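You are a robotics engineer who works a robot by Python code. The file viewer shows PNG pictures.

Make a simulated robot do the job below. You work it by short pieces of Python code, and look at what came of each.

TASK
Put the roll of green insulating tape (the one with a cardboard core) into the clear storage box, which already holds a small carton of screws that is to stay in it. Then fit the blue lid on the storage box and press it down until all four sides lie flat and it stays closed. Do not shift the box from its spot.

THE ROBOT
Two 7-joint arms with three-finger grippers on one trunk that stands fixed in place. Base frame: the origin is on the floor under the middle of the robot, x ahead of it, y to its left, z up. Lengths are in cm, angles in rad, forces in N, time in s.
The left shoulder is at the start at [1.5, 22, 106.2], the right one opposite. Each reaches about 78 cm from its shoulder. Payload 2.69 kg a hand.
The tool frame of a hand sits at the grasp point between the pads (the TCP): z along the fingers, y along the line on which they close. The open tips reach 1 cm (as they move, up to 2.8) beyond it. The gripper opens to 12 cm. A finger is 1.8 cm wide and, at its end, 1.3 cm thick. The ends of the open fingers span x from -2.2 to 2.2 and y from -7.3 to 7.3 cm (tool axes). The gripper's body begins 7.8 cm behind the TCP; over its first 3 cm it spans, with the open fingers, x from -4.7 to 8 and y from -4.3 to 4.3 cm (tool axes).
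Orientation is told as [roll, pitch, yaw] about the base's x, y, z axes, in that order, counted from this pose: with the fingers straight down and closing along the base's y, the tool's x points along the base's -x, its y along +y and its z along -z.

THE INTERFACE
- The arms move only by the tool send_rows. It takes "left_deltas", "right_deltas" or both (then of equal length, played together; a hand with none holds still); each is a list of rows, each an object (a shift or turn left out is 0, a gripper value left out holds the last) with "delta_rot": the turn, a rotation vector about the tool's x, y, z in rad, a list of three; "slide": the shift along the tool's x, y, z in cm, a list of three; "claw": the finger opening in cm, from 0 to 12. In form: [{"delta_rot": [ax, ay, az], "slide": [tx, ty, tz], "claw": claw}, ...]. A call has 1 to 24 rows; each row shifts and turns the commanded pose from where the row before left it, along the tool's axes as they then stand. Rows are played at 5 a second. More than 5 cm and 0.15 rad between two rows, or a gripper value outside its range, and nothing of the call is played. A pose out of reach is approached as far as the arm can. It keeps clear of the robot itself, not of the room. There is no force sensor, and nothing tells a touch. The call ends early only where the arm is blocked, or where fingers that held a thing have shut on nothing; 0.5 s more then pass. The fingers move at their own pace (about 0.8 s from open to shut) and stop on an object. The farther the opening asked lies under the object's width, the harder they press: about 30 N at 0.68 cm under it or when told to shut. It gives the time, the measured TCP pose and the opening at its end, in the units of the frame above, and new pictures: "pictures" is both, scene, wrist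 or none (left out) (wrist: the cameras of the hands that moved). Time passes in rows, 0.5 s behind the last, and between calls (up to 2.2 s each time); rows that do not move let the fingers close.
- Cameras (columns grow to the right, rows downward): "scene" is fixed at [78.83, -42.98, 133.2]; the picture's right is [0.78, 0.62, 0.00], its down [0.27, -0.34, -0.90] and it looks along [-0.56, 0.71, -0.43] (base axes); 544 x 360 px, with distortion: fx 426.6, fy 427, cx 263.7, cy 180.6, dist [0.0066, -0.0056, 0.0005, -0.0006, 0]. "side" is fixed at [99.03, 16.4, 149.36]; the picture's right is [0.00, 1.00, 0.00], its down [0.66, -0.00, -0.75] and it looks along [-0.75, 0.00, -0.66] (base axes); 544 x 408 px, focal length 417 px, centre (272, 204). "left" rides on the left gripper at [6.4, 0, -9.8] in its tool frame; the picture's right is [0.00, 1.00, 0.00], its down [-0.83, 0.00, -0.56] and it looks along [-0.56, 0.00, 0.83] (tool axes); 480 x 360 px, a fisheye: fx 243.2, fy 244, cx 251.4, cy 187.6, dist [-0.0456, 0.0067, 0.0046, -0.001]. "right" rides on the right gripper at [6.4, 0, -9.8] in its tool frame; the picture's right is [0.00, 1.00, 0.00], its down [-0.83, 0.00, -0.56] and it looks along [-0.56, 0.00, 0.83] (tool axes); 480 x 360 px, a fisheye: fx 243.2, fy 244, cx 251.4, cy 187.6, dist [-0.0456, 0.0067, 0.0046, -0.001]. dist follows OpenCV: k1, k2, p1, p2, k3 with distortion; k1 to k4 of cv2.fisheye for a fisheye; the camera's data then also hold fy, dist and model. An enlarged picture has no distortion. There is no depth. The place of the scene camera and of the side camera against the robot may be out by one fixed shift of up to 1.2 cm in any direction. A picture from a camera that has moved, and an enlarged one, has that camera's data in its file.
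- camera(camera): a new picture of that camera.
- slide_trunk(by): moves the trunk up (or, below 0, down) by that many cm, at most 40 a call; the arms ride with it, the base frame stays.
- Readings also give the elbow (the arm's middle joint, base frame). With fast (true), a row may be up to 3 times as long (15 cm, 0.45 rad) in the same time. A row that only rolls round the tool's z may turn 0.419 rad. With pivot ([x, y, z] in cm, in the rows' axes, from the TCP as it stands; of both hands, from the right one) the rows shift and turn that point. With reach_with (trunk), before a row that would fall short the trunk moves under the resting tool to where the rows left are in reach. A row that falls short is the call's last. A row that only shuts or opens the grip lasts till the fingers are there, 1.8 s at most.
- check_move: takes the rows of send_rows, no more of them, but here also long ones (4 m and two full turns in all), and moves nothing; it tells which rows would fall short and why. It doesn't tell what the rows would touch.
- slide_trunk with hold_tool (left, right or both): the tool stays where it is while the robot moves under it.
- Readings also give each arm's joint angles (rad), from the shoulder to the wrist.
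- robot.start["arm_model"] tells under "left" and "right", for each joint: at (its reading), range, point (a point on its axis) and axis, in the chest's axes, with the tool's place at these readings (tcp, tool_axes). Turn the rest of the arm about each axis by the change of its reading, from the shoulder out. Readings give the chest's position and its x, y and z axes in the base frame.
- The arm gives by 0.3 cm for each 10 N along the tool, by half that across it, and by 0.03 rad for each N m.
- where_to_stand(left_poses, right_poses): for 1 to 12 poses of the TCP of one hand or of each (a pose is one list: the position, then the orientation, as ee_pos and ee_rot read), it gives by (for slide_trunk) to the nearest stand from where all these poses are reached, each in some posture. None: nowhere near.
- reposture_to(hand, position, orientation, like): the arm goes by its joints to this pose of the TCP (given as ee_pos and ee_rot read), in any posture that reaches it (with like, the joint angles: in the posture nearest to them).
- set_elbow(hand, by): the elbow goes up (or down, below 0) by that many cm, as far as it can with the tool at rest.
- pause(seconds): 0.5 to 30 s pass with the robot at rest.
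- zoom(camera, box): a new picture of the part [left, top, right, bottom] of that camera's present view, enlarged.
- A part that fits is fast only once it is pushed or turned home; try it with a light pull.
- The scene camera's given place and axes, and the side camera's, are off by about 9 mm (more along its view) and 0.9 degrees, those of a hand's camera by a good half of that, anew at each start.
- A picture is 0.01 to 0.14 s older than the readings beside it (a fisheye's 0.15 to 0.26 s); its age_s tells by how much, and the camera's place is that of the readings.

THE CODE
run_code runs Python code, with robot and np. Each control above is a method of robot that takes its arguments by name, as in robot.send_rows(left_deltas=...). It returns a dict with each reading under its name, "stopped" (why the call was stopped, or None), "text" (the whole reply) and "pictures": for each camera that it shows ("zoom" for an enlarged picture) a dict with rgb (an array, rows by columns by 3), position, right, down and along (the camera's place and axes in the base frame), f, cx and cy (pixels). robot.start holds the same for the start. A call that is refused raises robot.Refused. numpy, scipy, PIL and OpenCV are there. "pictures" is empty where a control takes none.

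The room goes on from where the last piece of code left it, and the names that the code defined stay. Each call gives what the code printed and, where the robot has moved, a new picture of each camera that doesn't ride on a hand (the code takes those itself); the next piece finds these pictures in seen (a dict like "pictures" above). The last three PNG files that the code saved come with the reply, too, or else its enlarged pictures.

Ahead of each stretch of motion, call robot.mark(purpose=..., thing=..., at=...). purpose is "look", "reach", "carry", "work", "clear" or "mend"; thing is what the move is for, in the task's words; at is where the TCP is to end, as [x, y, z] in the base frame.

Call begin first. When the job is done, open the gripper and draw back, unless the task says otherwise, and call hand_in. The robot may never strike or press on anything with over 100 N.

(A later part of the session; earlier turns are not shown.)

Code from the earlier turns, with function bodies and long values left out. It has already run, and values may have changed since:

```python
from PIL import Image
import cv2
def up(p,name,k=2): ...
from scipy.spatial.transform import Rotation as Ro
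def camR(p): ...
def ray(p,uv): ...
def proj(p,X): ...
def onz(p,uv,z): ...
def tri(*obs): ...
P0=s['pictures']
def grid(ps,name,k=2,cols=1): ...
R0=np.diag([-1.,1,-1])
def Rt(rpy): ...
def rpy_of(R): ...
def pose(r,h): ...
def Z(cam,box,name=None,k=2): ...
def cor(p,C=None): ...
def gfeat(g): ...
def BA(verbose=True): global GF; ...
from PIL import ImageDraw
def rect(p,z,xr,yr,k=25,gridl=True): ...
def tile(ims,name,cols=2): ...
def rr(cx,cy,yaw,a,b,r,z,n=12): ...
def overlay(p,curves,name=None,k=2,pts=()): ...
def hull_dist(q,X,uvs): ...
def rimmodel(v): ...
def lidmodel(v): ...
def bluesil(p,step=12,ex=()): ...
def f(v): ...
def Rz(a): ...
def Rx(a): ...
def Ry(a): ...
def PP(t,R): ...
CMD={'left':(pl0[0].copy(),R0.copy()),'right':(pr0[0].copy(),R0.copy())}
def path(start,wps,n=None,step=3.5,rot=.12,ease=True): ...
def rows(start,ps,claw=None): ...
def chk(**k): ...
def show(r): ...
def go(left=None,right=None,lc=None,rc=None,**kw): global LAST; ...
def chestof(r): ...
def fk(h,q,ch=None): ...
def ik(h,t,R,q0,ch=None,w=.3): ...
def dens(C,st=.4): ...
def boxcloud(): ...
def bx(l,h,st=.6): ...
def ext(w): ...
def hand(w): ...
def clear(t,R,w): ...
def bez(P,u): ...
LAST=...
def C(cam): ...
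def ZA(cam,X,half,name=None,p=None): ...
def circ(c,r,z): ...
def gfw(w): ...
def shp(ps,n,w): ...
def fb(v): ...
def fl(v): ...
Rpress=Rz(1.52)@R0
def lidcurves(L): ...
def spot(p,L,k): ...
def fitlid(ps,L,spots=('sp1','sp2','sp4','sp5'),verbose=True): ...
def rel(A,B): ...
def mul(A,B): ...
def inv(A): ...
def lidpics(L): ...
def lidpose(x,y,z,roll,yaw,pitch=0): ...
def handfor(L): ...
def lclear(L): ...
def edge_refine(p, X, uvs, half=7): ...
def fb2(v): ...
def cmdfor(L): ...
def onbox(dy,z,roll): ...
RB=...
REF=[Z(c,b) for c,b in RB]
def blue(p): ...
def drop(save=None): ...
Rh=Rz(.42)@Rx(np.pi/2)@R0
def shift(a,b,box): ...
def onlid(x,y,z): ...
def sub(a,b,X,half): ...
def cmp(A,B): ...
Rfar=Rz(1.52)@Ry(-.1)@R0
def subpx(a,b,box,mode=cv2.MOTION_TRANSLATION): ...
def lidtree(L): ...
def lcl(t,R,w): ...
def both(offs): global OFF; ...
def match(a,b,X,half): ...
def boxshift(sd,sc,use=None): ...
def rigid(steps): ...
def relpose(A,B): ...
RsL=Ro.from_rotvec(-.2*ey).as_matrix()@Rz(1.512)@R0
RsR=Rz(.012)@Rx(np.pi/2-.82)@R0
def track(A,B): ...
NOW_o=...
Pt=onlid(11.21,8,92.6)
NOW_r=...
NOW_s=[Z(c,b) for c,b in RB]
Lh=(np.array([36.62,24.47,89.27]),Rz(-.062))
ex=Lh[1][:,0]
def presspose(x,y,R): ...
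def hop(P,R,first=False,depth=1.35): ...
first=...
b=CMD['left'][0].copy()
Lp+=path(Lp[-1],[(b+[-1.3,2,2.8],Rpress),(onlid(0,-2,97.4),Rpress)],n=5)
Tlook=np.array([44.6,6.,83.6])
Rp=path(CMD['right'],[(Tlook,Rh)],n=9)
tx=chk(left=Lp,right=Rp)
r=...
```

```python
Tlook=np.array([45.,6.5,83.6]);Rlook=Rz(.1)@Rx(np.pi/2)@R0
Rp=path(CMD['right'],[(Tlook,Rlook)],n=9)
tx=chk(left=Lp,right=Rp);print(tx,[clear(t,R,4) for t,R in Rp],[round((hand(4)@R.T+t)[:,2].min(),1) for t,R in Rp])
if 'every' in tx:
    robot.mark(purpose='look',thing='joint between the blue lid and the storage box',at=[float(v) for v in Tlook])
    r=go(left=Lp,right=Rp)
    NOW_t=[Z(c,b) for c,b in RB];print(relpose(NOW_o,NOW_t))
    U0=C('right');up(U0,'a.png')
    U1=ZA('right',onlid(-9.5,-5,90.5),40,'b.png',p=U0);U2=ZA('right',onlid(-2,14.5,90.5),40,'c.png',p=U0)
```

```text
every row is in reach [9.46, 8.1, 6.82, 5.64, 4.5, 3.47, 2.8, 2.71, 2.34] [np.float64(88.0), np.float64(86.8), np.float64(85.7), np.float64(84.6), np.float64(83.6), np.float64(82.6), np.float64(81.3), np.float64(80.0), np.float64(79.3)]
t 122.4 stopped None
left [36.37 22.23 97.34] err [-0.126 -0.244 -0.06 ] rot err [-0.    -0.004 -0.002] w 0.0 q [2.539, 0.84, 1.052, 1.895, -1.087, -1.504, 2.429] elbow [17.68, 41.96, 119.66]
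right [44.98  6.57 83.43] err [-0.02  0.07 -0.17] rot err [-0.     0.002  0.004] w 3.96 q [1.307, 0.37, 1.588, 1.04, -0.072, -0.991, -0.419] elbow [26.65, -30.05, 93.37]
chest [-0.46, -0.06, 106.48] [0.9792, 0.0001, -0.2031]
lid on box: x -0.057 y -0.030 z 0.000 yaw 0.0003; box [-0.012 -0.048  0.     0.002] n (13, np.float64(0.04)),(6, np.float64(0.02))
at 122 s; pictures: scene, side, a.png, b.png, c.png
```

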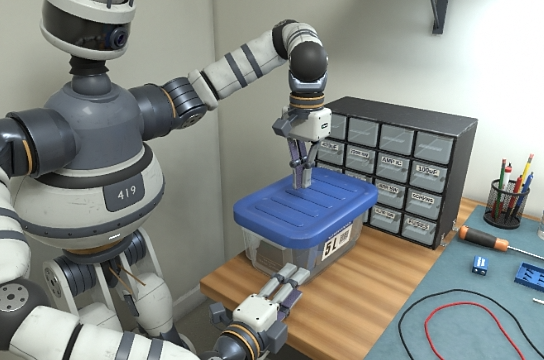

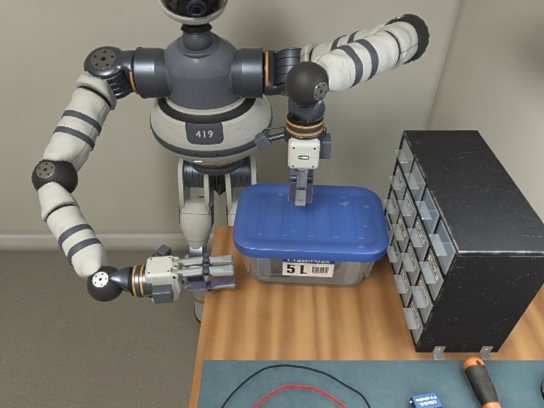

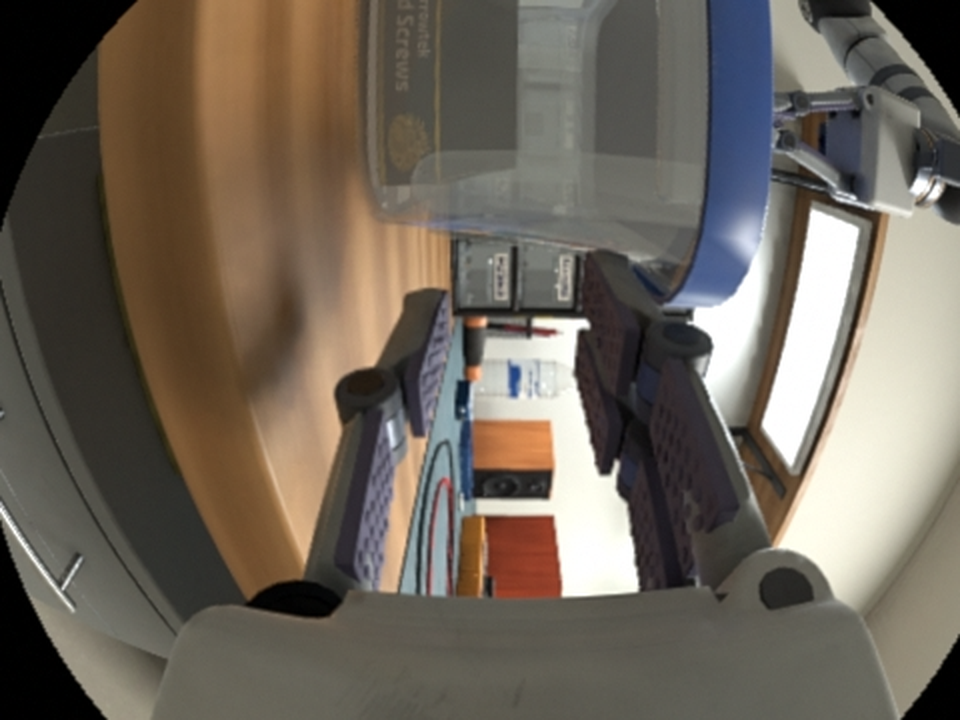

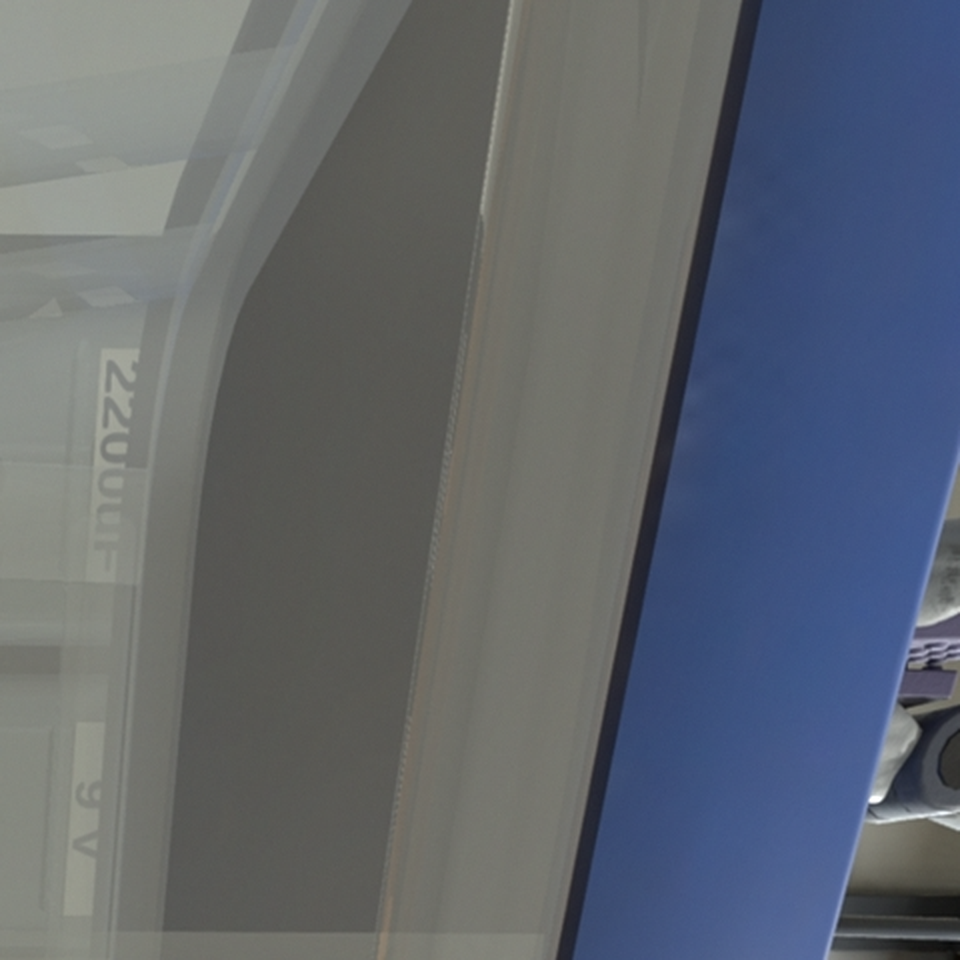

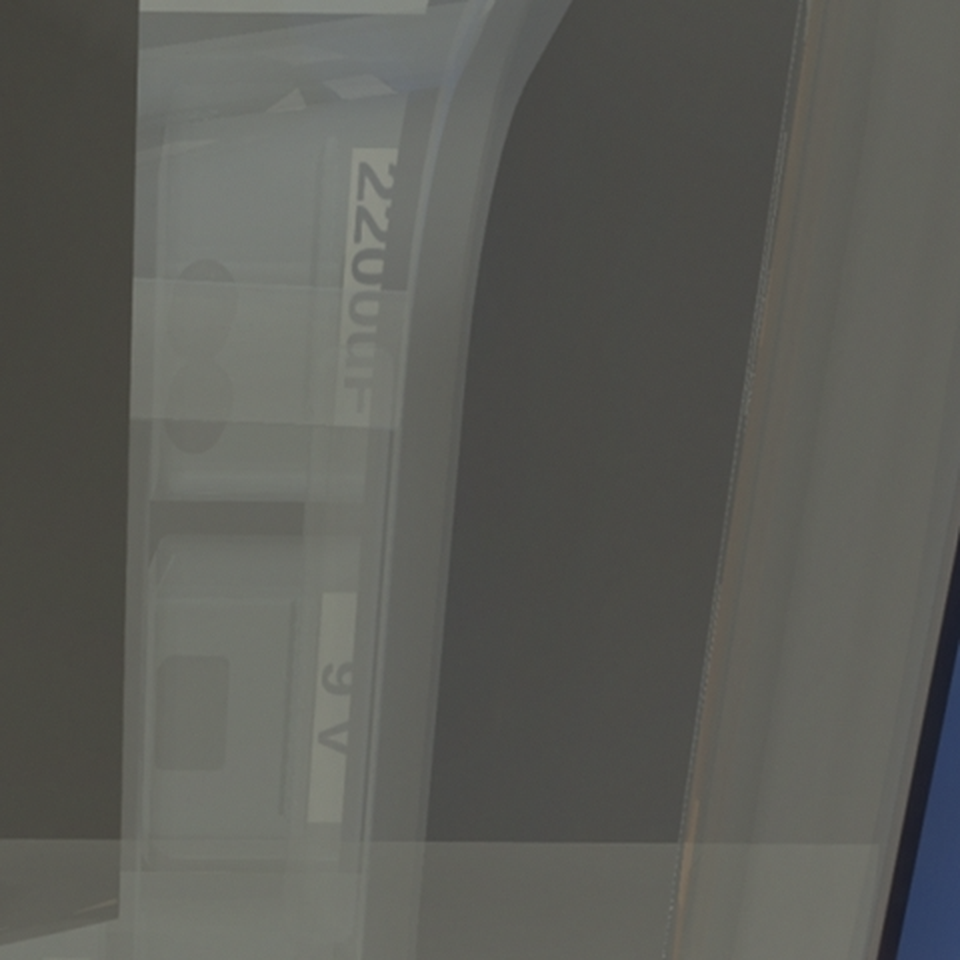

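```python
import matplotlib
```

```text
Traceback (most recent call last):
  File "code77", line 2, in <module>
    import matplotlib
ModuleNotFoundError: No module named 'matplotlib'
at 122 s; pictures: none, as the robot has not moved
```

```python
Lh=(np.array([36.6,24.44,89.27]),Rz(-.061));ex=Lh[1][:,0];ey=Lh[1][:,1]
def strip(p,side,off,rng):
    q=cor(p);zs=np.arange(94,87,-.02);ts=np.linspace(*rng,300)
    Zg,Tg_=np.meshgrid(zs,ts,indexing='ij')
    if side=='far': loc=np.stack([Tg_,0*Tg_+off,0*Tg_],-1)
    else: loc=np.stack([0*Tg_-off,Tg_,0*Tg_],-1)
    W=loc.reshape(-1,3)@Lh[1].T+Lh[0];W[:,2]=Zg.ravel()
    uv=proj(q,W).reshape(*Zg.shape,2).astype(np.float32)-.5
    im=cv2.remap(p['rgb'].astype(np.float32),uv[...,0],uv[...,1],cv2.INTER_CUBIC)
    im=cv2.blur(im,(25,1));lo,hi=np.percentile(im,[1,99]);v=np.clip((im-lo)/(hi-lo)*220+20,0,255).astype(np.uint8)
    I=Image.new('RGB',(520,700));I.paste(Image.fromarray(v).resize((300,700)),(0,0));d=ImageDraw.Draw(I)
    pr=im.mean((1,2));d.line([(340+(a-pr.min())/np.ptp(pr)*170,i*2) for i,a in enumerate(pr)],fill=(255,255,0))
    for z in np.arange(87.5,94,.5): y=(94-z)*100;d.line([295,y,305,y],fill=(255,0,0));d.text((308,y-5),str(z),fill=(255,255,255))
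    return I
print(cor(U1)['position'],Lh[1].T@(cor(U1)['position']-Lh[0]))
tile([strip(U2,'far',14.65,(-2,2.5)),strip(U1,'back',9.62,(-2,5))],'a.png')
U3=ZA('right',onlid(9,-11,89.5),30,p=U0)
im=U3['rgb'].astype(float);Image.fromarray(np.clip(255*(im/160)**.7,0,255).astype(np.uint8)).resize((960,960),Image.LANCZOS).save('b.png')
```

```text
[39.277 -4.523 82.966] [  4.438 -28.746  -6.304]
at 122 s; pictures: a.png, b.png
```

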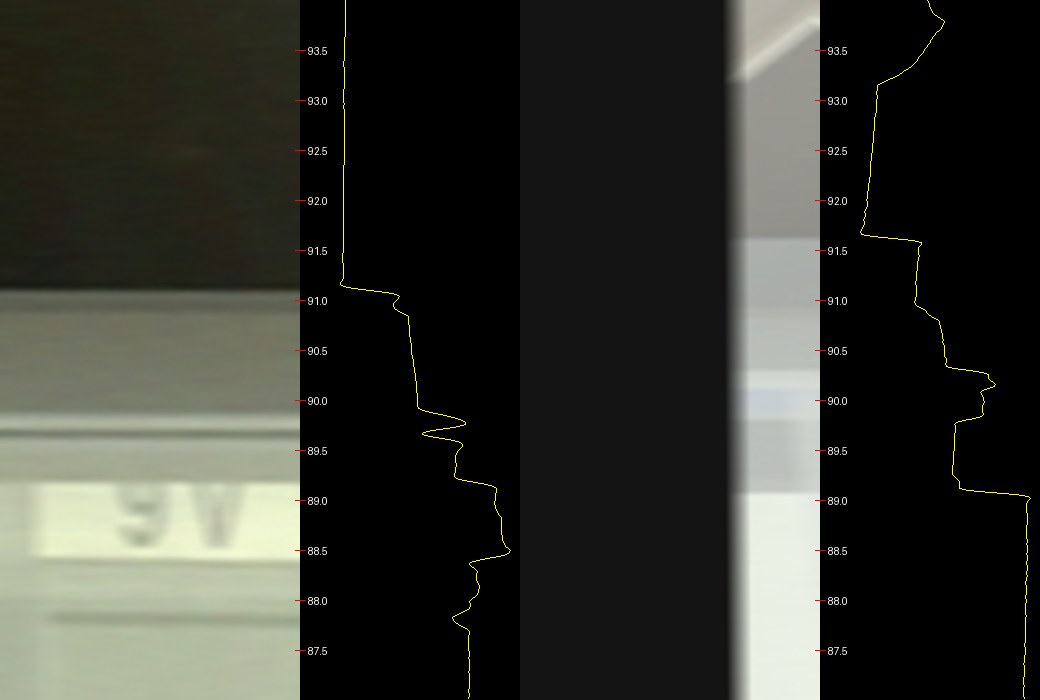

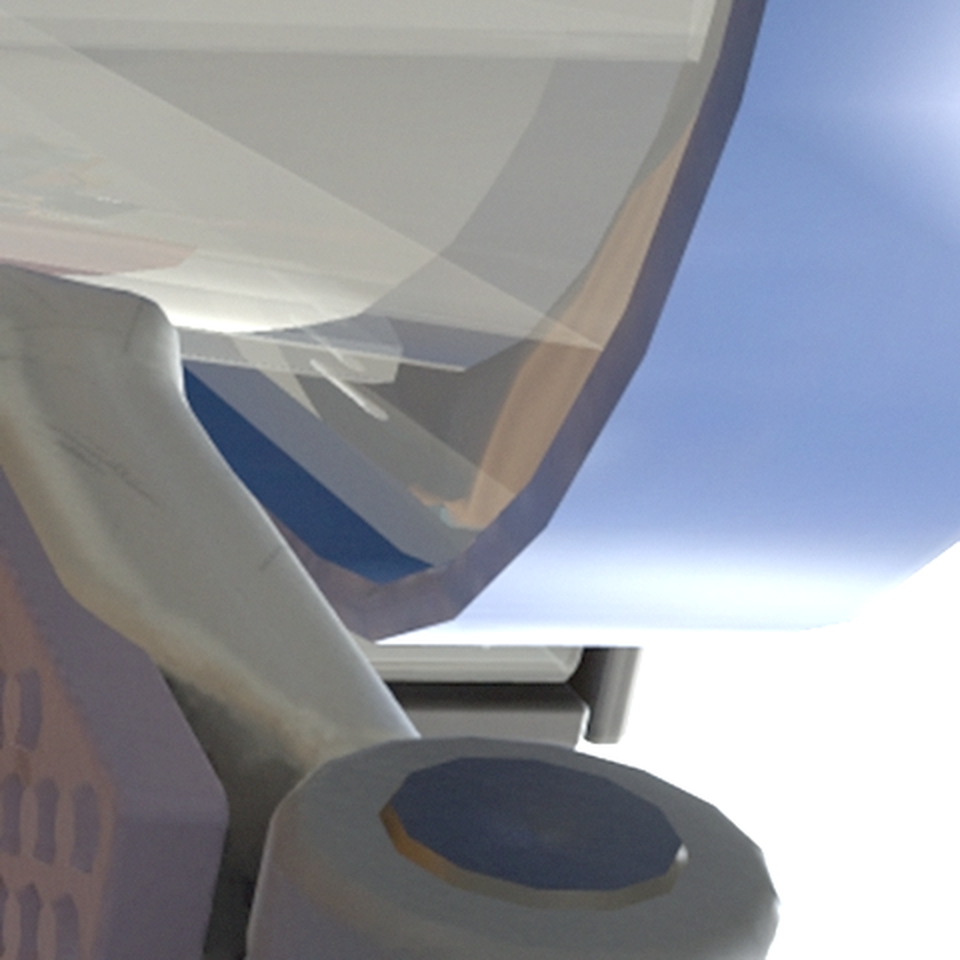

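```python
print(relpose(REF,NOW_t))
LT=lidtree(Lh)
TsL=onlid(-9.83-.18,0,90.6)-RsL@[0,6.,.9];TsR=onlid(9.83-.18,0,90.6)-RsR@[2.2,2.65,2.15]
Lp=path(CMD['left'],[(TsL-ex*1.2+[0,0,4.3],RsL),(TsL-ex*.8,RsL)],n=10)
Rp=path(CMD['right'],[([48.6,6.5,86.5],Rz(.07)@Rx(np.pi/2-.22)@R0),([50.8,11,90.6],Rz(.04)@Rx(np.pi/2-.52)@R0),(TsR+ex*1.9-ey*3+[0,0,.5],RsR),(TsR+ex*1.2,RsR)],n=10)
lc=[3,6,9]+[12]*11
Lp+=[(TsL-ex*d,RsL) for d in (.4,.1,-.1,-.2)];Rp+=[(TsR+ex*d,RsR) for d in (.65,.3,0,-.2)]
tx=chk(left=Lp+[(TsL+[-1,-1.5,11],RsL)],right=Rp+[(TsR+[-1,-1.5,11],RsR)])
print(tx,[lcl(t,R,w) for (t,R),w in zip(Lp,lc)],[lcl(t,R,4) for t,R in Rp],[clear(t,R,4) for t,R in Rp],max(np.linalg.norm(x['delta_rot']) for x in rows(CMD['right'],Rp)))
if 'every' in tx and min(lcl(t,R,4) for t,R in Rp[:9])>1.1:
    robot.mark(purpose='reach',thing='blue lid (light pull to check it)',at=[float(x) for x in TsR])
    r=go(left=Lp,right=Rp,lc=lc)
    g_=((pose(r,'right')[0]-CMD['right'][0])-(pose(r,'left')[0]-CMD['left'][0]))@ex;print('squeeze give',g_)
    NOW_u=[Z(c,b) for c,b in RB];track(NOW_t,NOW_u)
    if not r['stopped'] and g_>.3:
        robot.mark(purpose='work',thing='blue lid (light pull to check it)',at=[float(x) for x in TsR+[0,0,.8]])
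        r=rigid([(0,0,z,0) for z in (.2,.45,.65,.8)])
        now=[Z(c,b) for c,b in RB];track(NOW_u,now)
    Z('side',[225,170,395,297],'c.png')
```

```text
lid on box: x -0.043 y -0.018 z 0.001 yaw 0.0013; box [ 0.238 -0.133  0.    -0.007] n (13, np.float64(0.03)),(7, np.float64(0.06))
every row is in reach [3.02, 2.91, 2.82, 3.69, 3.5, 3.21, 2.54, 1.56, 1.08, 0.96, 0.56, 0.26, 0.08, 0.07] [2.01, 1.78, 2.17, 2.3, 2.53, 2.5, 2.22, 1.83, 1.3, 0.97, 0.43, 0.11, 0.07, 0.2] [2.49, 2.3, 2.6, 2.76, 3.06, 3.04, 2.77, 2.37, 1.86, 1.53, 0.99, 0.66, 0.39, 0.19] 0.10296233849141748
t 125.6 stopped None
left [32.27 24.56 92.53] err [-0.23  -0.144 -0.144] rot err [0.004 0.006 0.002] w 12.0 q [2.578, 1.115, 0.979, 2.313, -1.396, -1.37, 2.616] elbow [12.98, 47.14, 115.84]
right [48.67 20.59 90.29] err [ 0.397  0.104 -0.074] rot err [ 0.    -0.001 -0.017] w 3.96 q [1.96, -0.243, 1.065, 0.695, -0.387, -0.88, 0.55] elbow [28.77, -12.54, 110.13]
chest [-0.39, -0.07, 106.63] [0.9801, 0.0, -0.1984]
squeeze give 0.6106650753255084
si.rib3F [-0.009  0.004]; si.rib4F [-0.008 -0.006]; si.barcode [-0.  0.]; si.rib3B [-0.039 -0.013]; si.rib4B [-0.03  -0.016]; sc.rib0F [0.036 0.004]; sc.label5 [ 0.001 -0.   ]
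t 126.9 stopped None
left [32.25 24.44 93.33] err [-0.25  -0.264 -0.144] rot err [ 0.005  0.007 -0.001] w 12.0 q [2.595, 1.112, 0.988, 2.304, -1.37, -1.386, 2.606] elbow [13.09, 46.98, 115.99]
right [48.5  20.47 91.15] err [ 0.227 -0.016 -0.014] rot err [ 0.    -0.003 -0.017] w 3.96 q [1.977, -0.236, 1.066, 0.707, -0.382, -0.885, 0.56] elbow [28.57, -12.84, 110.69]
chest [-0.4, -0.08, 106.63] [0.9802, 0.0, -0.1979]
squeeze give 0.4609440637997364
si.barcode [-0. -0.]; si.rib1B [-0.048 -0.151]; si.rib3B [ 0.037 -0.139]; si.rib4B [0.212 0.53 ]; sc.rib0F [-0.13   0.082]; sc.label5 [-0.001 -0.001]
at 127 s; pictures: scene, side, c.png
```

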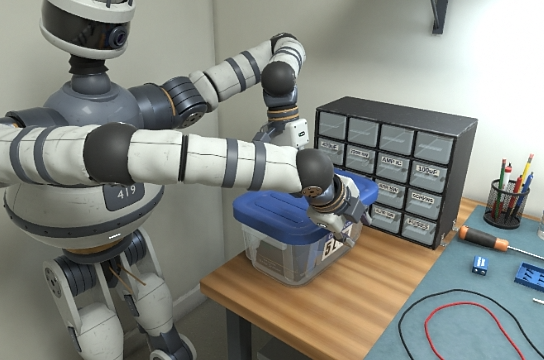

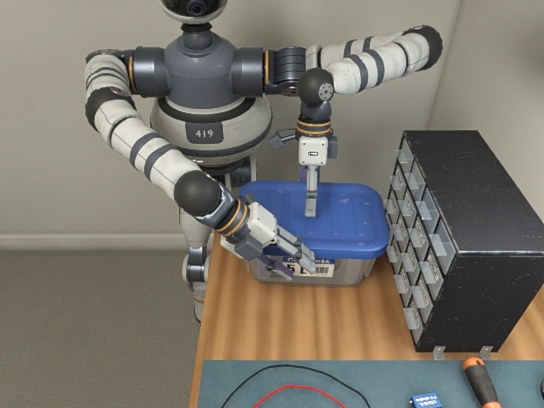

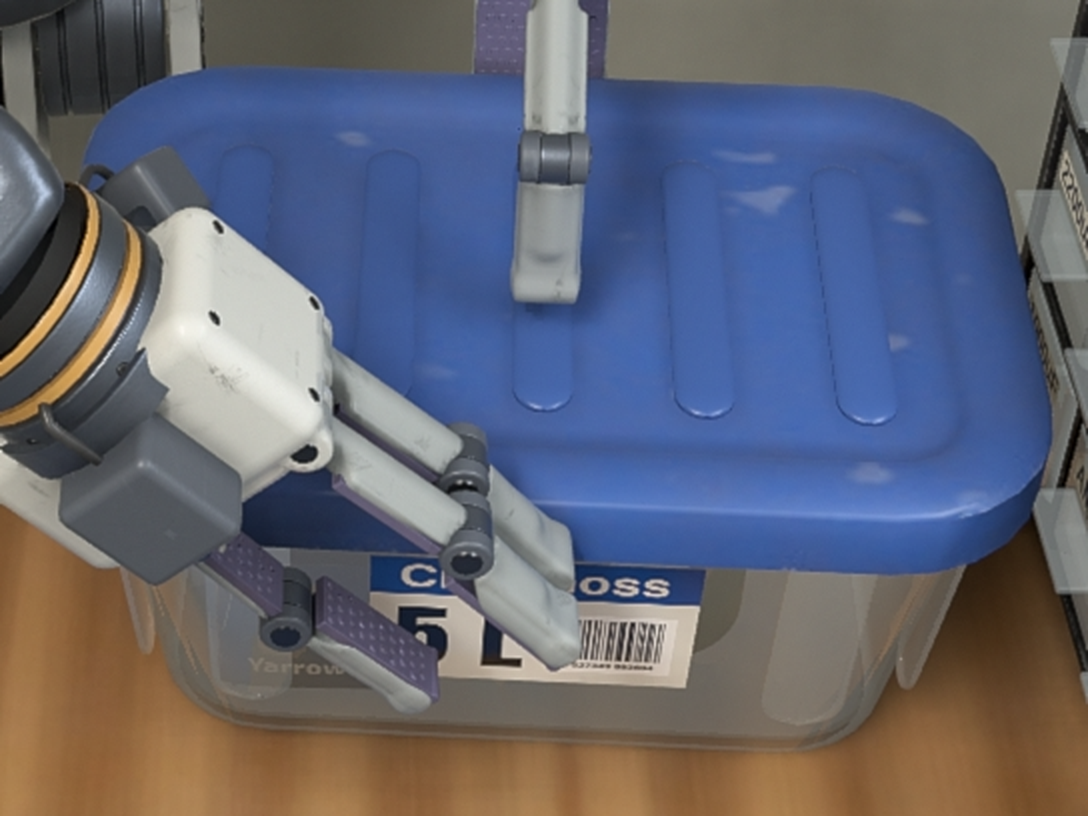

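```python
import inspect
print({h:(np.round(CMD[h][0],2)) for h in CMD})
print(LAST['text'])
a=Z('side',[210,160,412,312],'a.png'); b=Z('scene',[215,150,395,270],'b.png')
```

```text
{'left': array([32.5 , 24.7 , 93.47]), 'right': array([48.27, 20.49, 91.16])}
t: 126.9
left_ee_pos: [32.25, 24.44, 93.33]
left_ee_rot: [-0.193, -0.004, 1.511]
left_grip_width: 12.0
left_joint angles: [2.595, 1.112, 0.988, 2.304, -1.37, -1.386, 2.606]
left_elbow: [13.09, 46.98, 115.99]
right_ee_pos: [48.5, 20.47, 91.15]
right_ee_rot: [0.751, -0.003, -0.005]
right_grip_width: 3.96
right_joint angles: [1.977, -0.236, 1.066, 0.707, -0.382, -0.885, 0.56]
right_elbow: [28.57, -12.84, 110.69]
left joints allow a turn about the tool's z of: [5.585, -0.349]
right joints allow a turn about the tool's z of: [2.618, -3.665]
trunk travel left (down, up): [-42.3, 1.4]
chest position: [-0.4, -0.08, 106.63]
chest axes: [[0.9802, 0.0, -0.1979], [0.0, 1.0, 0.0], [0.1979, 0.0, 0.9802]]
at 127 s; pictures: a.png, b.png
```

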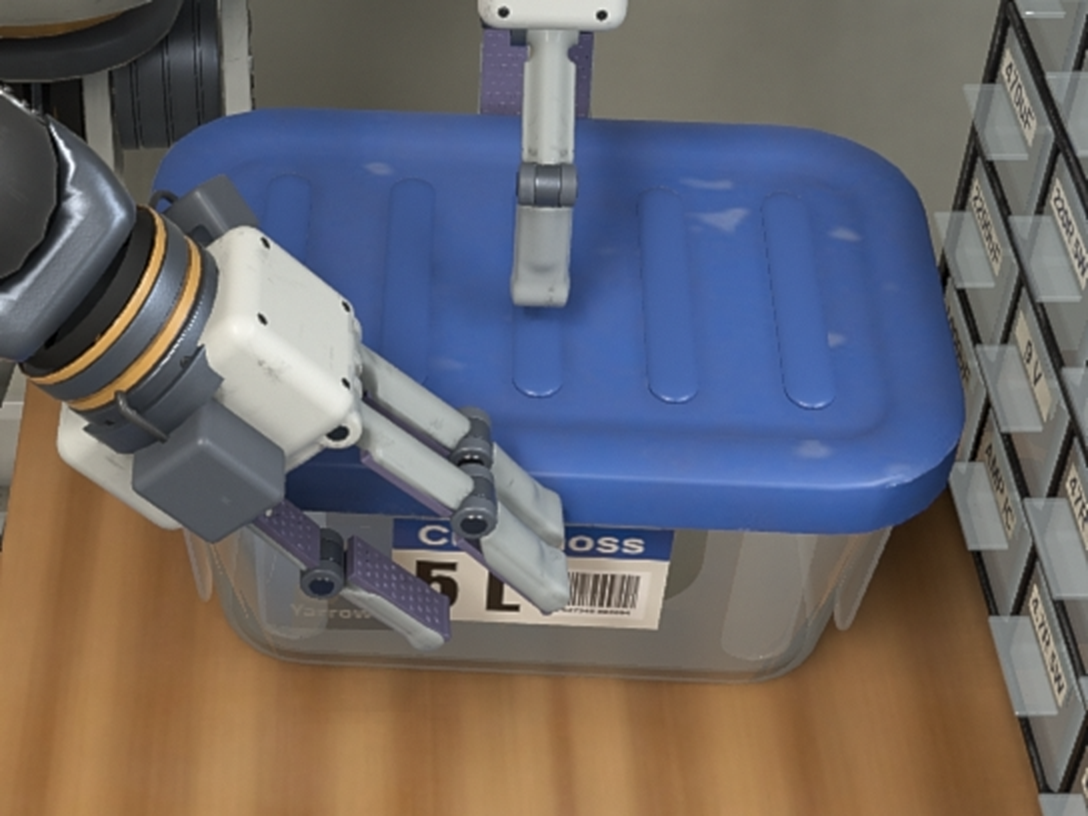

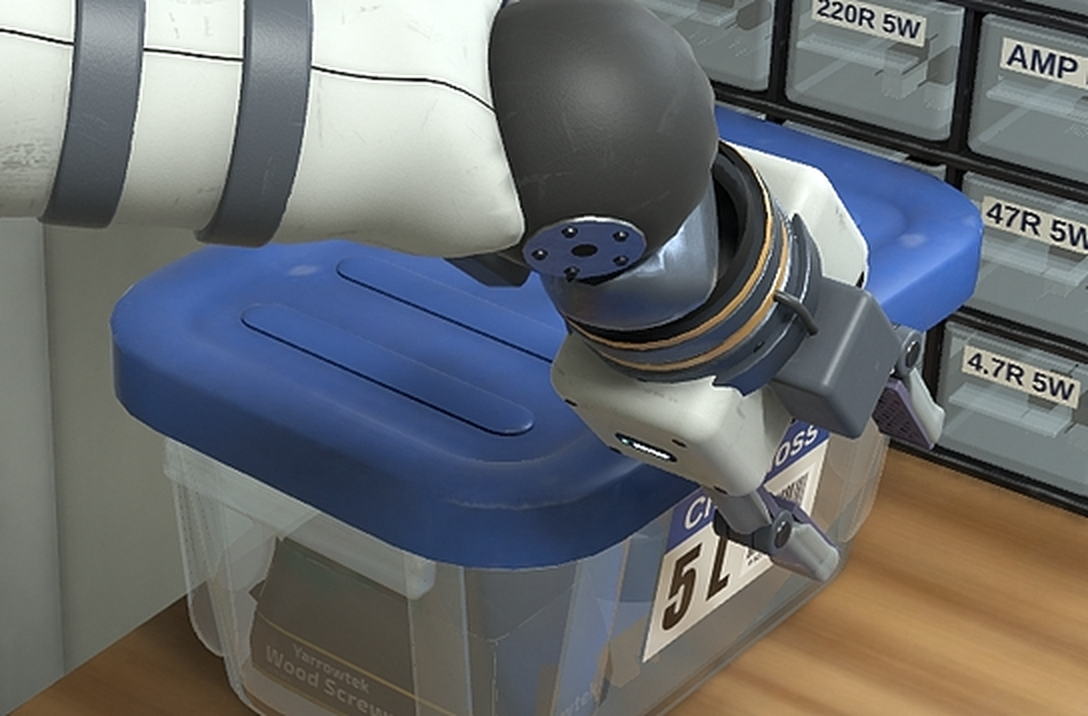

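```python
tl,Rl_=CMD['left'];tr,Rr_=CMD['right']
L0=(np.array([36.63,24.46,90.07]),Rz(-.061))
Lm=fitlid(lidpics(L0),L0,spots=('sp1','sp2'))
dzf=91.5-Lm[0][2]
zs=[.6,1.6,3.2,5.4,7.6,9.4,10.3,9.6,7.8,5.6,3.6,2.2,dzf]
def off(z):
    u=np.clip((z-3)/7.3,0,1);u=u*u*(3-2*u)
    return np.array([-1*u,-1.5*u,z])
Lp=[(tl+ex*.06+off(z),Rl_) for z in zs];Rp=[(tr-ex*.06+off(z),Rr_) for z in zs]
c=chk(left=Lp,right=Rp);print(c)
```

```text
lid [36.548 24.354 90.047] rpy [-0.002  0.004 -0.059] rms 0.053 [73, 127] [0.124 0.14  0.114 0.091]
every row is in reach
at 127 s; pictures: scene, side, 618_zoom.png, 619_zoom.png
```

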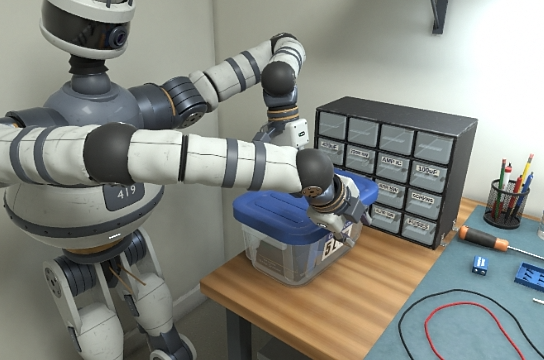

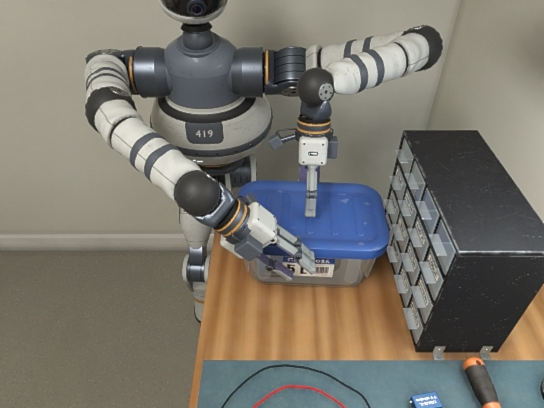

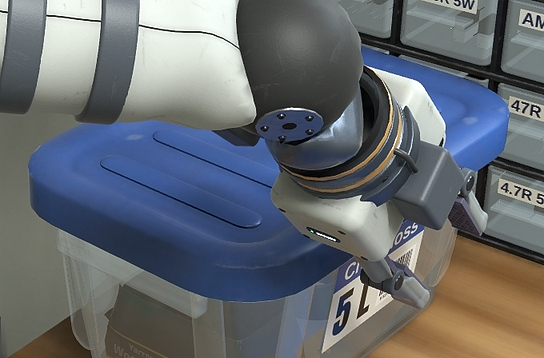

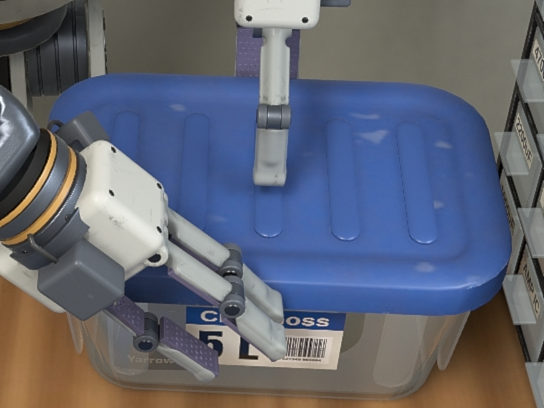

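```python
cen=np.array([.07,.09,0])
Lp=[(t+cen,R) for t,R in Lp];Rp=[(t+cen,R) for t,R in Rp]
robot.mark(purpose='mend',thing='blue lid',at=[float(v) for v in Lp[-1][0]])
r=go(left=Lp,right=Rp)
print('squeeze give',((pose(r,'right')[0]-CMD['right'][0])-(pose(r,'left')[0]-CMD['left'][0]))@ex)
L0=(np.array([36.63,24.46,91.5]),Rz(-.061))
Lm=fitlid(lidpics(L0),L0,spots=('sp1','sp2'))
Lm=fitlid(lidpics(Lm),Lm,spots=('sp1','sp2'))
boxshift(Z('side',[230,178,392,300]),Z('scene',[225,160,385,266]))
```

```text
t 129.9 stopped None
left [32.18 24.7  94.7 ] err [-0.45  -0.09  -0.227] rot err [ 0.005  0.009 -0.001] w 12.0 q [2.594, 1.121, 1.045, 2.281, -1.335, -1.436, 2.587] elbow [12.78, 46.99, 116.02]
right [48.67 20.65 92.52] err [ 0.387  0.07  -0.097] rot err [ 0.    -0.001 -0.021] w 3.96 q [2.021, -0.243, 1.045, 0.705, -0.339, -0.897, 0.567] elbow [28.93, -12.5, 111.83]
chest [-0.56, 0.06, 106.58] [0.9796, 0.0, -0.2011]
squeeze give 0.8253746563906627
lid [36.595 24.519 91.463] rpy [-0.001 -0.002 -0.061] rms 0.056 [77, 134] [0.111 0.176 0.108 0.113]
lid [36.607 24.518 91.473] rpy [-0.    -0.003 -0.062] rms 0.054 [77, 133] [0.118 0.162 0.11  0.114]
box shift [ 0.245 -0.134 -0.007] 7 0.57
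at 130 s; pictures: scene, side, 626_zoom.png, 627_zoom.png, 628_zoom.png
```

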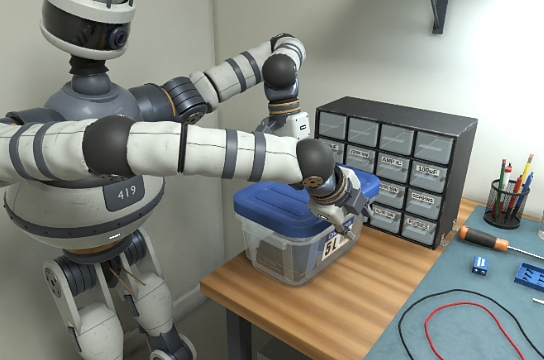

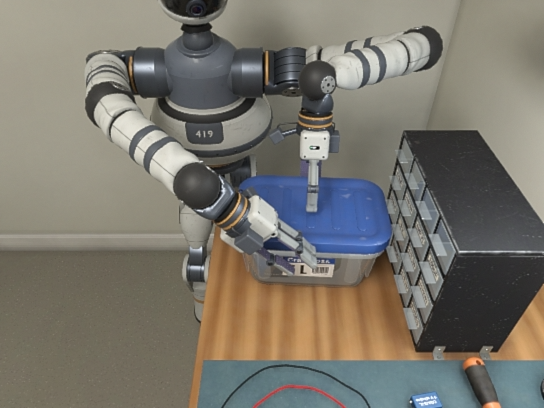

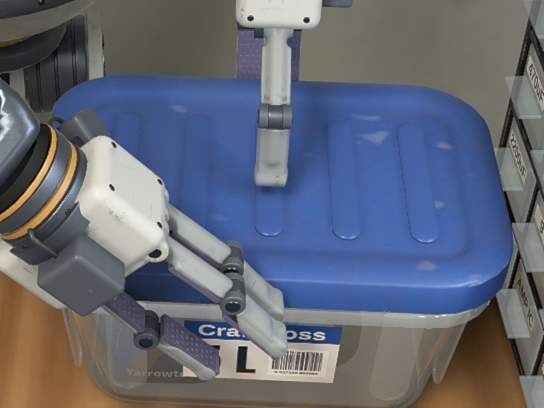

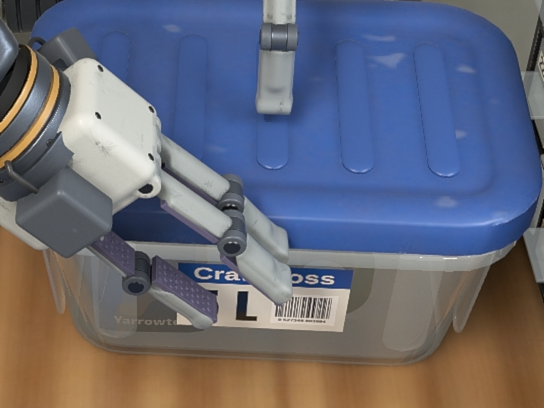

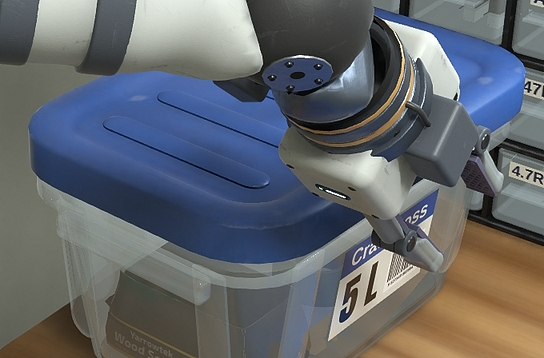

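```python
tl,Rl_=CMD['left'];tr,Rr_=CMD['right']
d=np.array([.025,-.06,0]);up_=np.array([0,0,1.])
dn=[-.2,-.5,-.75,-.88]
Lp=[(tl+d+up_*z,Rl_) for z in dn];Rp=[(tr+d+up_*z,Rr_) for z in dn]
tl2=Lp[-1][0];tr2=Rp[-1][0]
Lp+=[(tl2-ex*.25,Rl_),(tl2-ex*.55,Rl_),(tl2-ex*1.1,Rl_),(tl2-ex*1.6+up_*.9,Rl_),(tl2-ex*1.4+up_*2.6,Rl_)]
Rp+=[(tr2+ex*.22,Rr_),(tr2+ex*.5,Rr_),(tr2+ex*1.1,Rr_),(tr2+ex*1.7+[0,-.6,.4],Rr_),(tr2+ex*1.9+[0,-2.4,1.2],Rr_)]
Tc=onlid(0,0,93.85)
L2=path(Lp[-1],[(Tc+[-1.5,0,4.2],Rpress),(Tc+[0,0,2.4],Rpress)],n=7)
R2=path(Rp[-1],[(np.array([50.,-3,93]),Rr_)],n=7)
Lp+=L2;Rp+=R2
lc=[12]*9+[12,9,6,3,0,0,0]
for (t,R),w in zip(Lp,lc): print(np.round(t,2),w,lcl(t,R,w))
print([lcl(t,R,4) for t,R in Rp])
print(Ro.from_matrix(Rpress).as_euler('xyz'),Ro.from_matrix(Rl_).as_euler('xyz'))
print(chk(left=Lp,right=Rp))
```

```text
[32.65 24.73 94.73] 12 0.78
[32.65 24.73 94.43] 12 0.49
[32.65 24.73 94.18] 12 0.25
[32.65 24.73 94.05] 12 0.15
[32.41 24.75 94.05] 12 0.11
[32.11 24.76 94.05] 12 0.36
[31.56 24.8  94.05] 12 0.91
[31.06 24.83 94.95] 12 1.72
[31.26 24.82 96.65] 12 2.95
[31.8  24.73 97.15] 12 3.44
[32.7 24.6 97.7] 9 3.08
[33.59 24.51 97.96] 6 3.32
[34.47 24.45 98.04] 3 3.64
[35.35 24.44 97.98] 0 3.95
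[36.21 24.44 96.9 ] 0 2.87
[36.6  24.44 96.25] 0 2.22
[0.16, 0.14, 0.12, 0.22, 0.1, 0.14, 0.71, 1.37, 1.77, 1.88, 2.05, 2.39, 3.61, 5.77, 8.5, 9.83]
[-3.142  0.    -1.622] [-2.942 -0.    -1.63 ]
every row is in reach
at 130 s; pictures: scene, side
```

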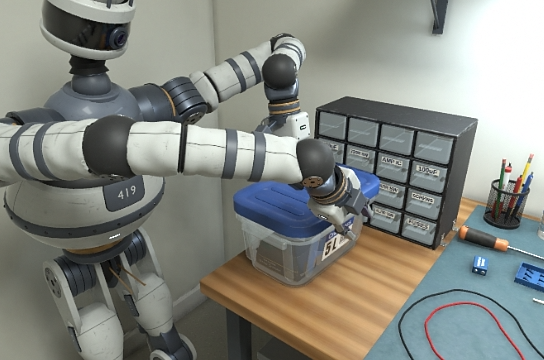

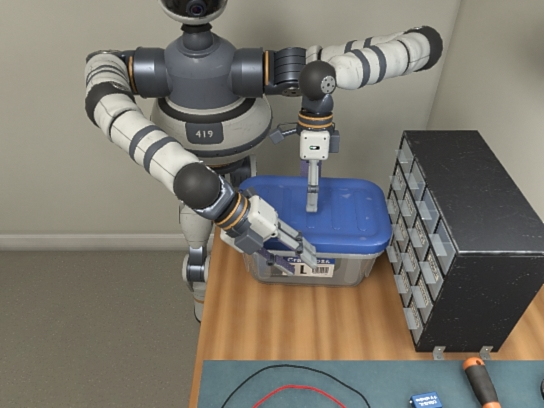

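```python
robot.mark(purpose='mend',thing='blue lid',at=[float(v) for v in Lp[-1][0]])
r=go(left=Lp,right=Rp,lc=lc)
now=[Z(c,b) for c,b in RB]
print(relpose(REF,now))
NOW4=now
Lm=fitlid(lidpics(Lh),Lh)
```

```text
t 133.5 stopped None
left [36.34 24.33 96.03] err [-0.26 -0.11 -0.22] rot err [ 0.006  0.001 -0.004] w 0.0 q [2.482, 0.901, 1.068, 1.908, -1.148, -1.522, 2.402] elbow [17.16, 43.14, 118.35]
right [49.84 -2.81 92.93] err [-0.16  0.19 -0.07] rot err [ 0.005  0.004 -0.006] w 3.96 q [2.124, 0.435, 1.018, 1.243, -0.391, -0.951, 0.328] elbow [27.51, -31.94, 114.53]
chest [-0.67, 0.08, 106.72] [0.9805, 0.0, -0.1965]
lid on box: x 0.016 y -0.036 z 0.001 yaw -0.0016; box [ 0.23  -0.162  0.    -0.003] n (13, np.float64(0.05)),(6, np.float64(0.14))
lid [36.656 24.395 89.277] rpy [ 0.003  0.003 -0.059] rms 0.05 [127, 170] [0.145 0.073 0.049 0.09  0.116 0.095 0.013 0.051]
at 133 s; pictures: scene, side, 638_zoom.png, 639_zoom.png, 640_zoom.png
```

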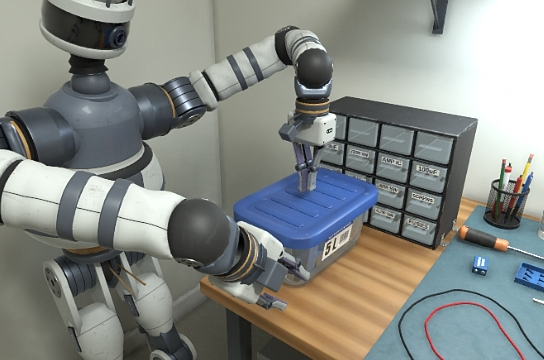

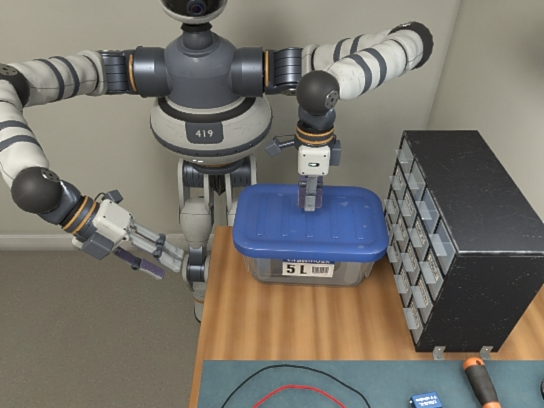

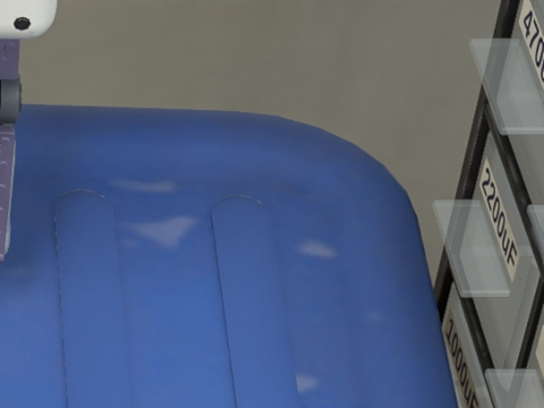

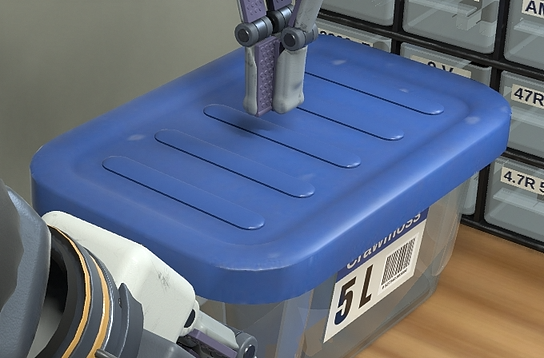

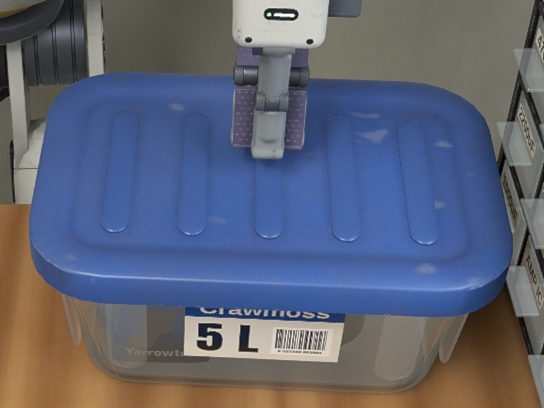

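```python
zs=[1.5,.7,.15,-.25,-.6,-.9,-1.2,-1.45,-1.62,-1.7]+[-1.7]*5
Lp=[(Tc+up_*z,Rpress) for z in zs]
robot.mark(purpose='work',thing='blue lid',at=[float(v) for v in Tc])
r=go(left=Lp)
if r['stopped']: CMD['left']=pose(LAST,'left')
now=[Z(c,b) for c,b in RB]
print('vs REF',relpose(REF,now))
print('vs before',relpose(NOW4,now))
NOW4p=now
```

```text
t 136.1 stopped stopped in row 12 (left hand): the arm was blocked; the commanded pose is now the measured one
left [36.62 24.41 93.84] err [ 0.02 -0.03  1.69] rot err [ 0.003 -0.01  -0.004] w 0.0 q [2.447, 0.92, 1.058, 1.941, -1.199, -1.475, 2.417] elbow [17.64, 43.81, 117.31]
right [49.88 -2.92 92.74] err [-0.12  0.08 -0.26] rot err [ 0.001  0.004 -0.002] w 3.96 q [2.128, 0.433, 1.018, 1.237, -0.391, -0.955, 0.328] elbow [27.85, -32.29, 114.15]
chest [-0.57, -0.04, 106.5] [0.9798, 0.0, -0.2002]
t: 136.1
left_ee_pos: [36.62, 24.41, 93.84]
left_ee_rot: [-0.01, -0.004, 1.516]
left_grip_width: 0.0
left_joint angles: [2.447, 0.92, 1.058, 1.941, -1.199, -1.475, 2.417]
left_elbow: [17.64, 43.81, 117.31]
right_ee_pos: [49.88, -2.92, 92.74]
right_ee_rot: [0.752, 0.004, 0.01]
right_grip_width: 3.96
right_joint angles: [2.128, 0.433, 1.018, 1.237, -0.391, -0.955, 0.328]
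right_elbow: [27.85, -32.29, 114.15]
left joints allow a turn about the tool's z of: [5.411, -2.094]
trunk travel left (down, up): [-42.4, 1.4]
chest position: [-0.57, -0.04, 106.5]
chest axes: [[0.9798, 0.0, -0.2002], [0.0, 1.0, 0.0001], [0.2002, -0.0001, 0.9798]]
stopped in row 12 (left hand): the arm was blocked; the commanded pose is now the measured one
vs REF lid on box: x 0.085 y 0.015 z -0.001 yaw -0.0070; box [ 0.226 -0.205  0.     0.002] n (13, np.float64(0.07)),(6, np.float64(0.26))
vs before lid on box: x 0.059 y 0.043 z -0.002 yaw -0.0043; box [ 0.006 -0.036 -0.     0.004] n (14, np.float64(0.03)),(7, np.float64(0.2))
at 136 s; pictures: scene, side, 646_zoom.png, 647_zoom.png, 648_zoom.png
```

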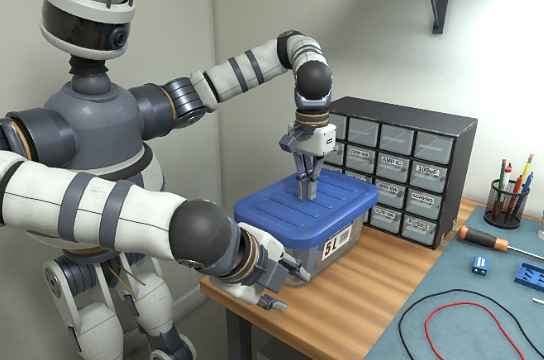

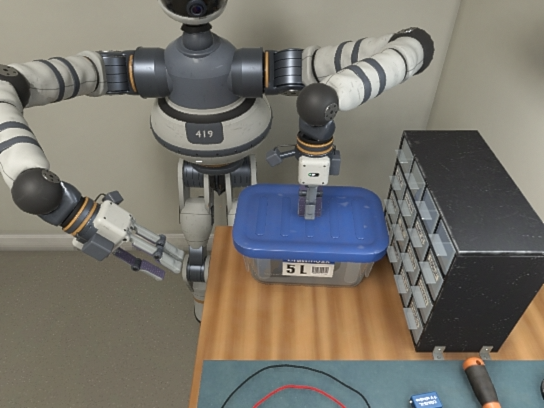

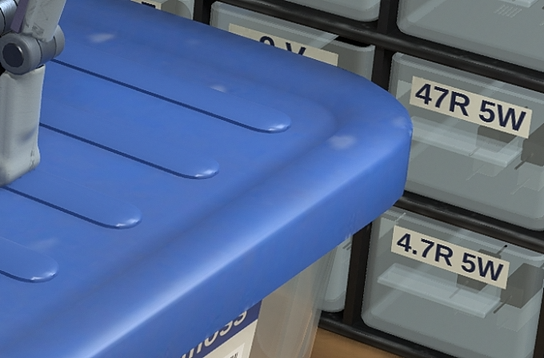

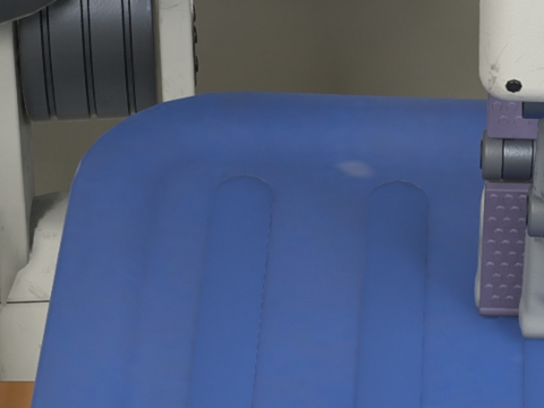

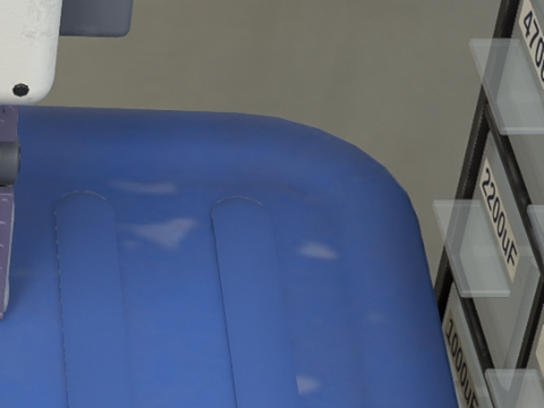

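```python
from PIL import Image
Image.fromarray(P0['scene']['rgb']).resize((1088,720),Image.LANCZOS).save('s0.png')
Image.fromarray(P0['side']['rgb']).resize((1088,816),Image.LANCZOS).save('s1.png')
a=Z('scene',[280,205,380,271],'s2.png')
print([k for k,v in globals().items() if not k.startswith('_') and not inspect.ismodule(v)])
```

```text
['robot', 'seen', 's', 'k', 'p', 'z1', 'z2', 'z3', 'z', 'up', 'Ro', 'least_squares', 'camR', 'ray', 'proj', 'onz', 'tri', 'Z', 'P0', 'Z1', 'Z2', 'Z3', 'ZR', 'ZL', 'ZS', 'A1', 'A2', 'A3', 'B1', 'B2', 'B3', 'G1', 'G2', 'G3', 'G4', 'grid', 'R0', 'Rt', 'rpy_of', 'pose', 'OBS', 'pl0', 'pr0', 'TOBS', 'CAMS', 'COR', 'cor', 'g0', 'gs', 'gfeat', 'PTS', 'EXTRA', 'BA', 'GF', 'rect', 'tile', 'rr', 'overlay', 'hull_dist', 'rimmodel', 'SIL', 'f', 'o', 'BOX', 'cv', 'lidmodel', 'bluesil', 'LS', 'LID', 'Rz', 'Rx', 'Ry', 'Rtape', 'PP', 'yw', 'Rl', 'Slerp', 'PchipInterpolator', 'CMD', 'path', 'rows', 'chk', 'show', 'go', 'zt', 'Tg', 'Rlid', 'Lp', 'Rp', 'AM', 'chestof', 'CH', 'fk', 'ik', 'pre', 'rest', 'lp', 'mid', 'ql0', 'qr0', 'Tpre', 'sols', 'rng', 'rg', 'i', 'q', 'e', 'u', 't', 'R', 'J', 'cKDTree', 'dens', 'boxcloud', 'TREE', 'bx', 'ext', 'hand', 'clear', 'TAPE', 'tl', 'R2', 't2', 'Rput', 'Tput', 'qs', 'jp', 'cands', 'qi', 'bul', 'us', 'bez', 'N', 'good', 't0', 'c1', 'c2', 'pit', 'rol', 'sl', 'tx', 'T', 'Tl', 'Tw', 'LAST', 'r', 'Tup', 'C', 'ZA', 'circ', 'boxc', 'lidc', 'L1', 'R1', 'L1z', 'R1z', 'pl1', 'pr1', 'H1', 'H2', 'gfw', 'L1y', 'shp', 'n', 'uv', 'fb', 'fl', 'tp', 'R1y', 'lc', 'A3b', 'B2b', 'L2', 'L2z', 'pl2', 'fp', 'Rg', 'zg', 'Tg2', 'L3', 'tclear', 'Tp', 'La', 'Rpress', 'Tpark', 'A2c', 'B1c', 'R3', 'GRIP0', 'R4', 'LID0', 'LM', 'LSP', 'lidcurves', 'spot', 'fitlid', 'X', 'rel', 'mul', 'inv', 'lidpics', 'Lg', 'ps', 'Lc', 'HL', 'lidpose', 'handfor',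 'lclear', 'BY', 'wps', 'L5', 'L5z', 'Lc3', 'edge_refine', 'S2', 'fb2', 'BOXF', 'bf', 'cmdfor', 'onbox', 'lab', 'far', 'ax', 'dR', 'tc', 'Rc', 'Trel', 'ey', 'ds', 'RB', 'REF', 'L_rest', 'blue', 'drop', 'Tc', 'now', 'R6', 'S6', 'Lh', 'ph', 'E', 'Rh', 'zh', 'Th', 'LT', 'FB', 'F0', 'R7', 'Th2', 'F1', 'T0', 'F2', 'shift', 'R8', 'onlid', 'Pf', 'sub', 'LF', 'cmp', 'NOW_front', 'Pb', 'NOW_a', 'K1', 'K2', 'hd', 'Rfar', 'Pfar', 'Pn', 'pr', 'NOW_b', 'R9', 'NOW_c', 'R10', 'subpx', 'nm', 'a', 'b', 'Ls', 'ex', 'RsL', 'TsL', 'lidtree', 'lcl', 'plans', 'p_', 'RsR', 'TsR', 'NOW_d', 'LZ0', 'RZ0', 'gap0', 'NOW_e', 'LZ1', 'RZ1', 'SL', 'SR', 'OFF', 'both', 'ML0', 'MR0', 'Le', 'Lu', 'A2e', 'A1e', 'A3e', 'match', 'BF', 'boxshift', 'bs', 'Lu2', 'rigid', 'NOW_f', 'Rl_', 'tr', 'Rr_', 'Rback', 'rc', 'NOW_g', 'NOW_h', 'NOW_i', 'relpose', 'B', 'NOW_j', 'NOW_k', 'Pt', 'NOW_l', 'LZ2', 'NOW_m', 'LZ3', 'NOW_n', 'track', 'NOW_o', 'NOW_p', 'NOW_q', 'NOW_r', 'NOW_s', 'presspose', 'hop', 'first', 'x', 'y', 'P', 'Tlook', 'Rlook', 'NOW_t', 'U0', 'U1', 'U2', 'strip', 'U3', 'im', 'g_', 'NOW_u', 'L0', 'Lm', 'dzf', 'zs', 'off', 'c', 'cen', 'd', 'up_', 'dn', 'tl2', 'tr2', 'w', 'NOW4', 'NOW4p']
at 136 s; pictures: s0.png, s1.png, s2.png
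```

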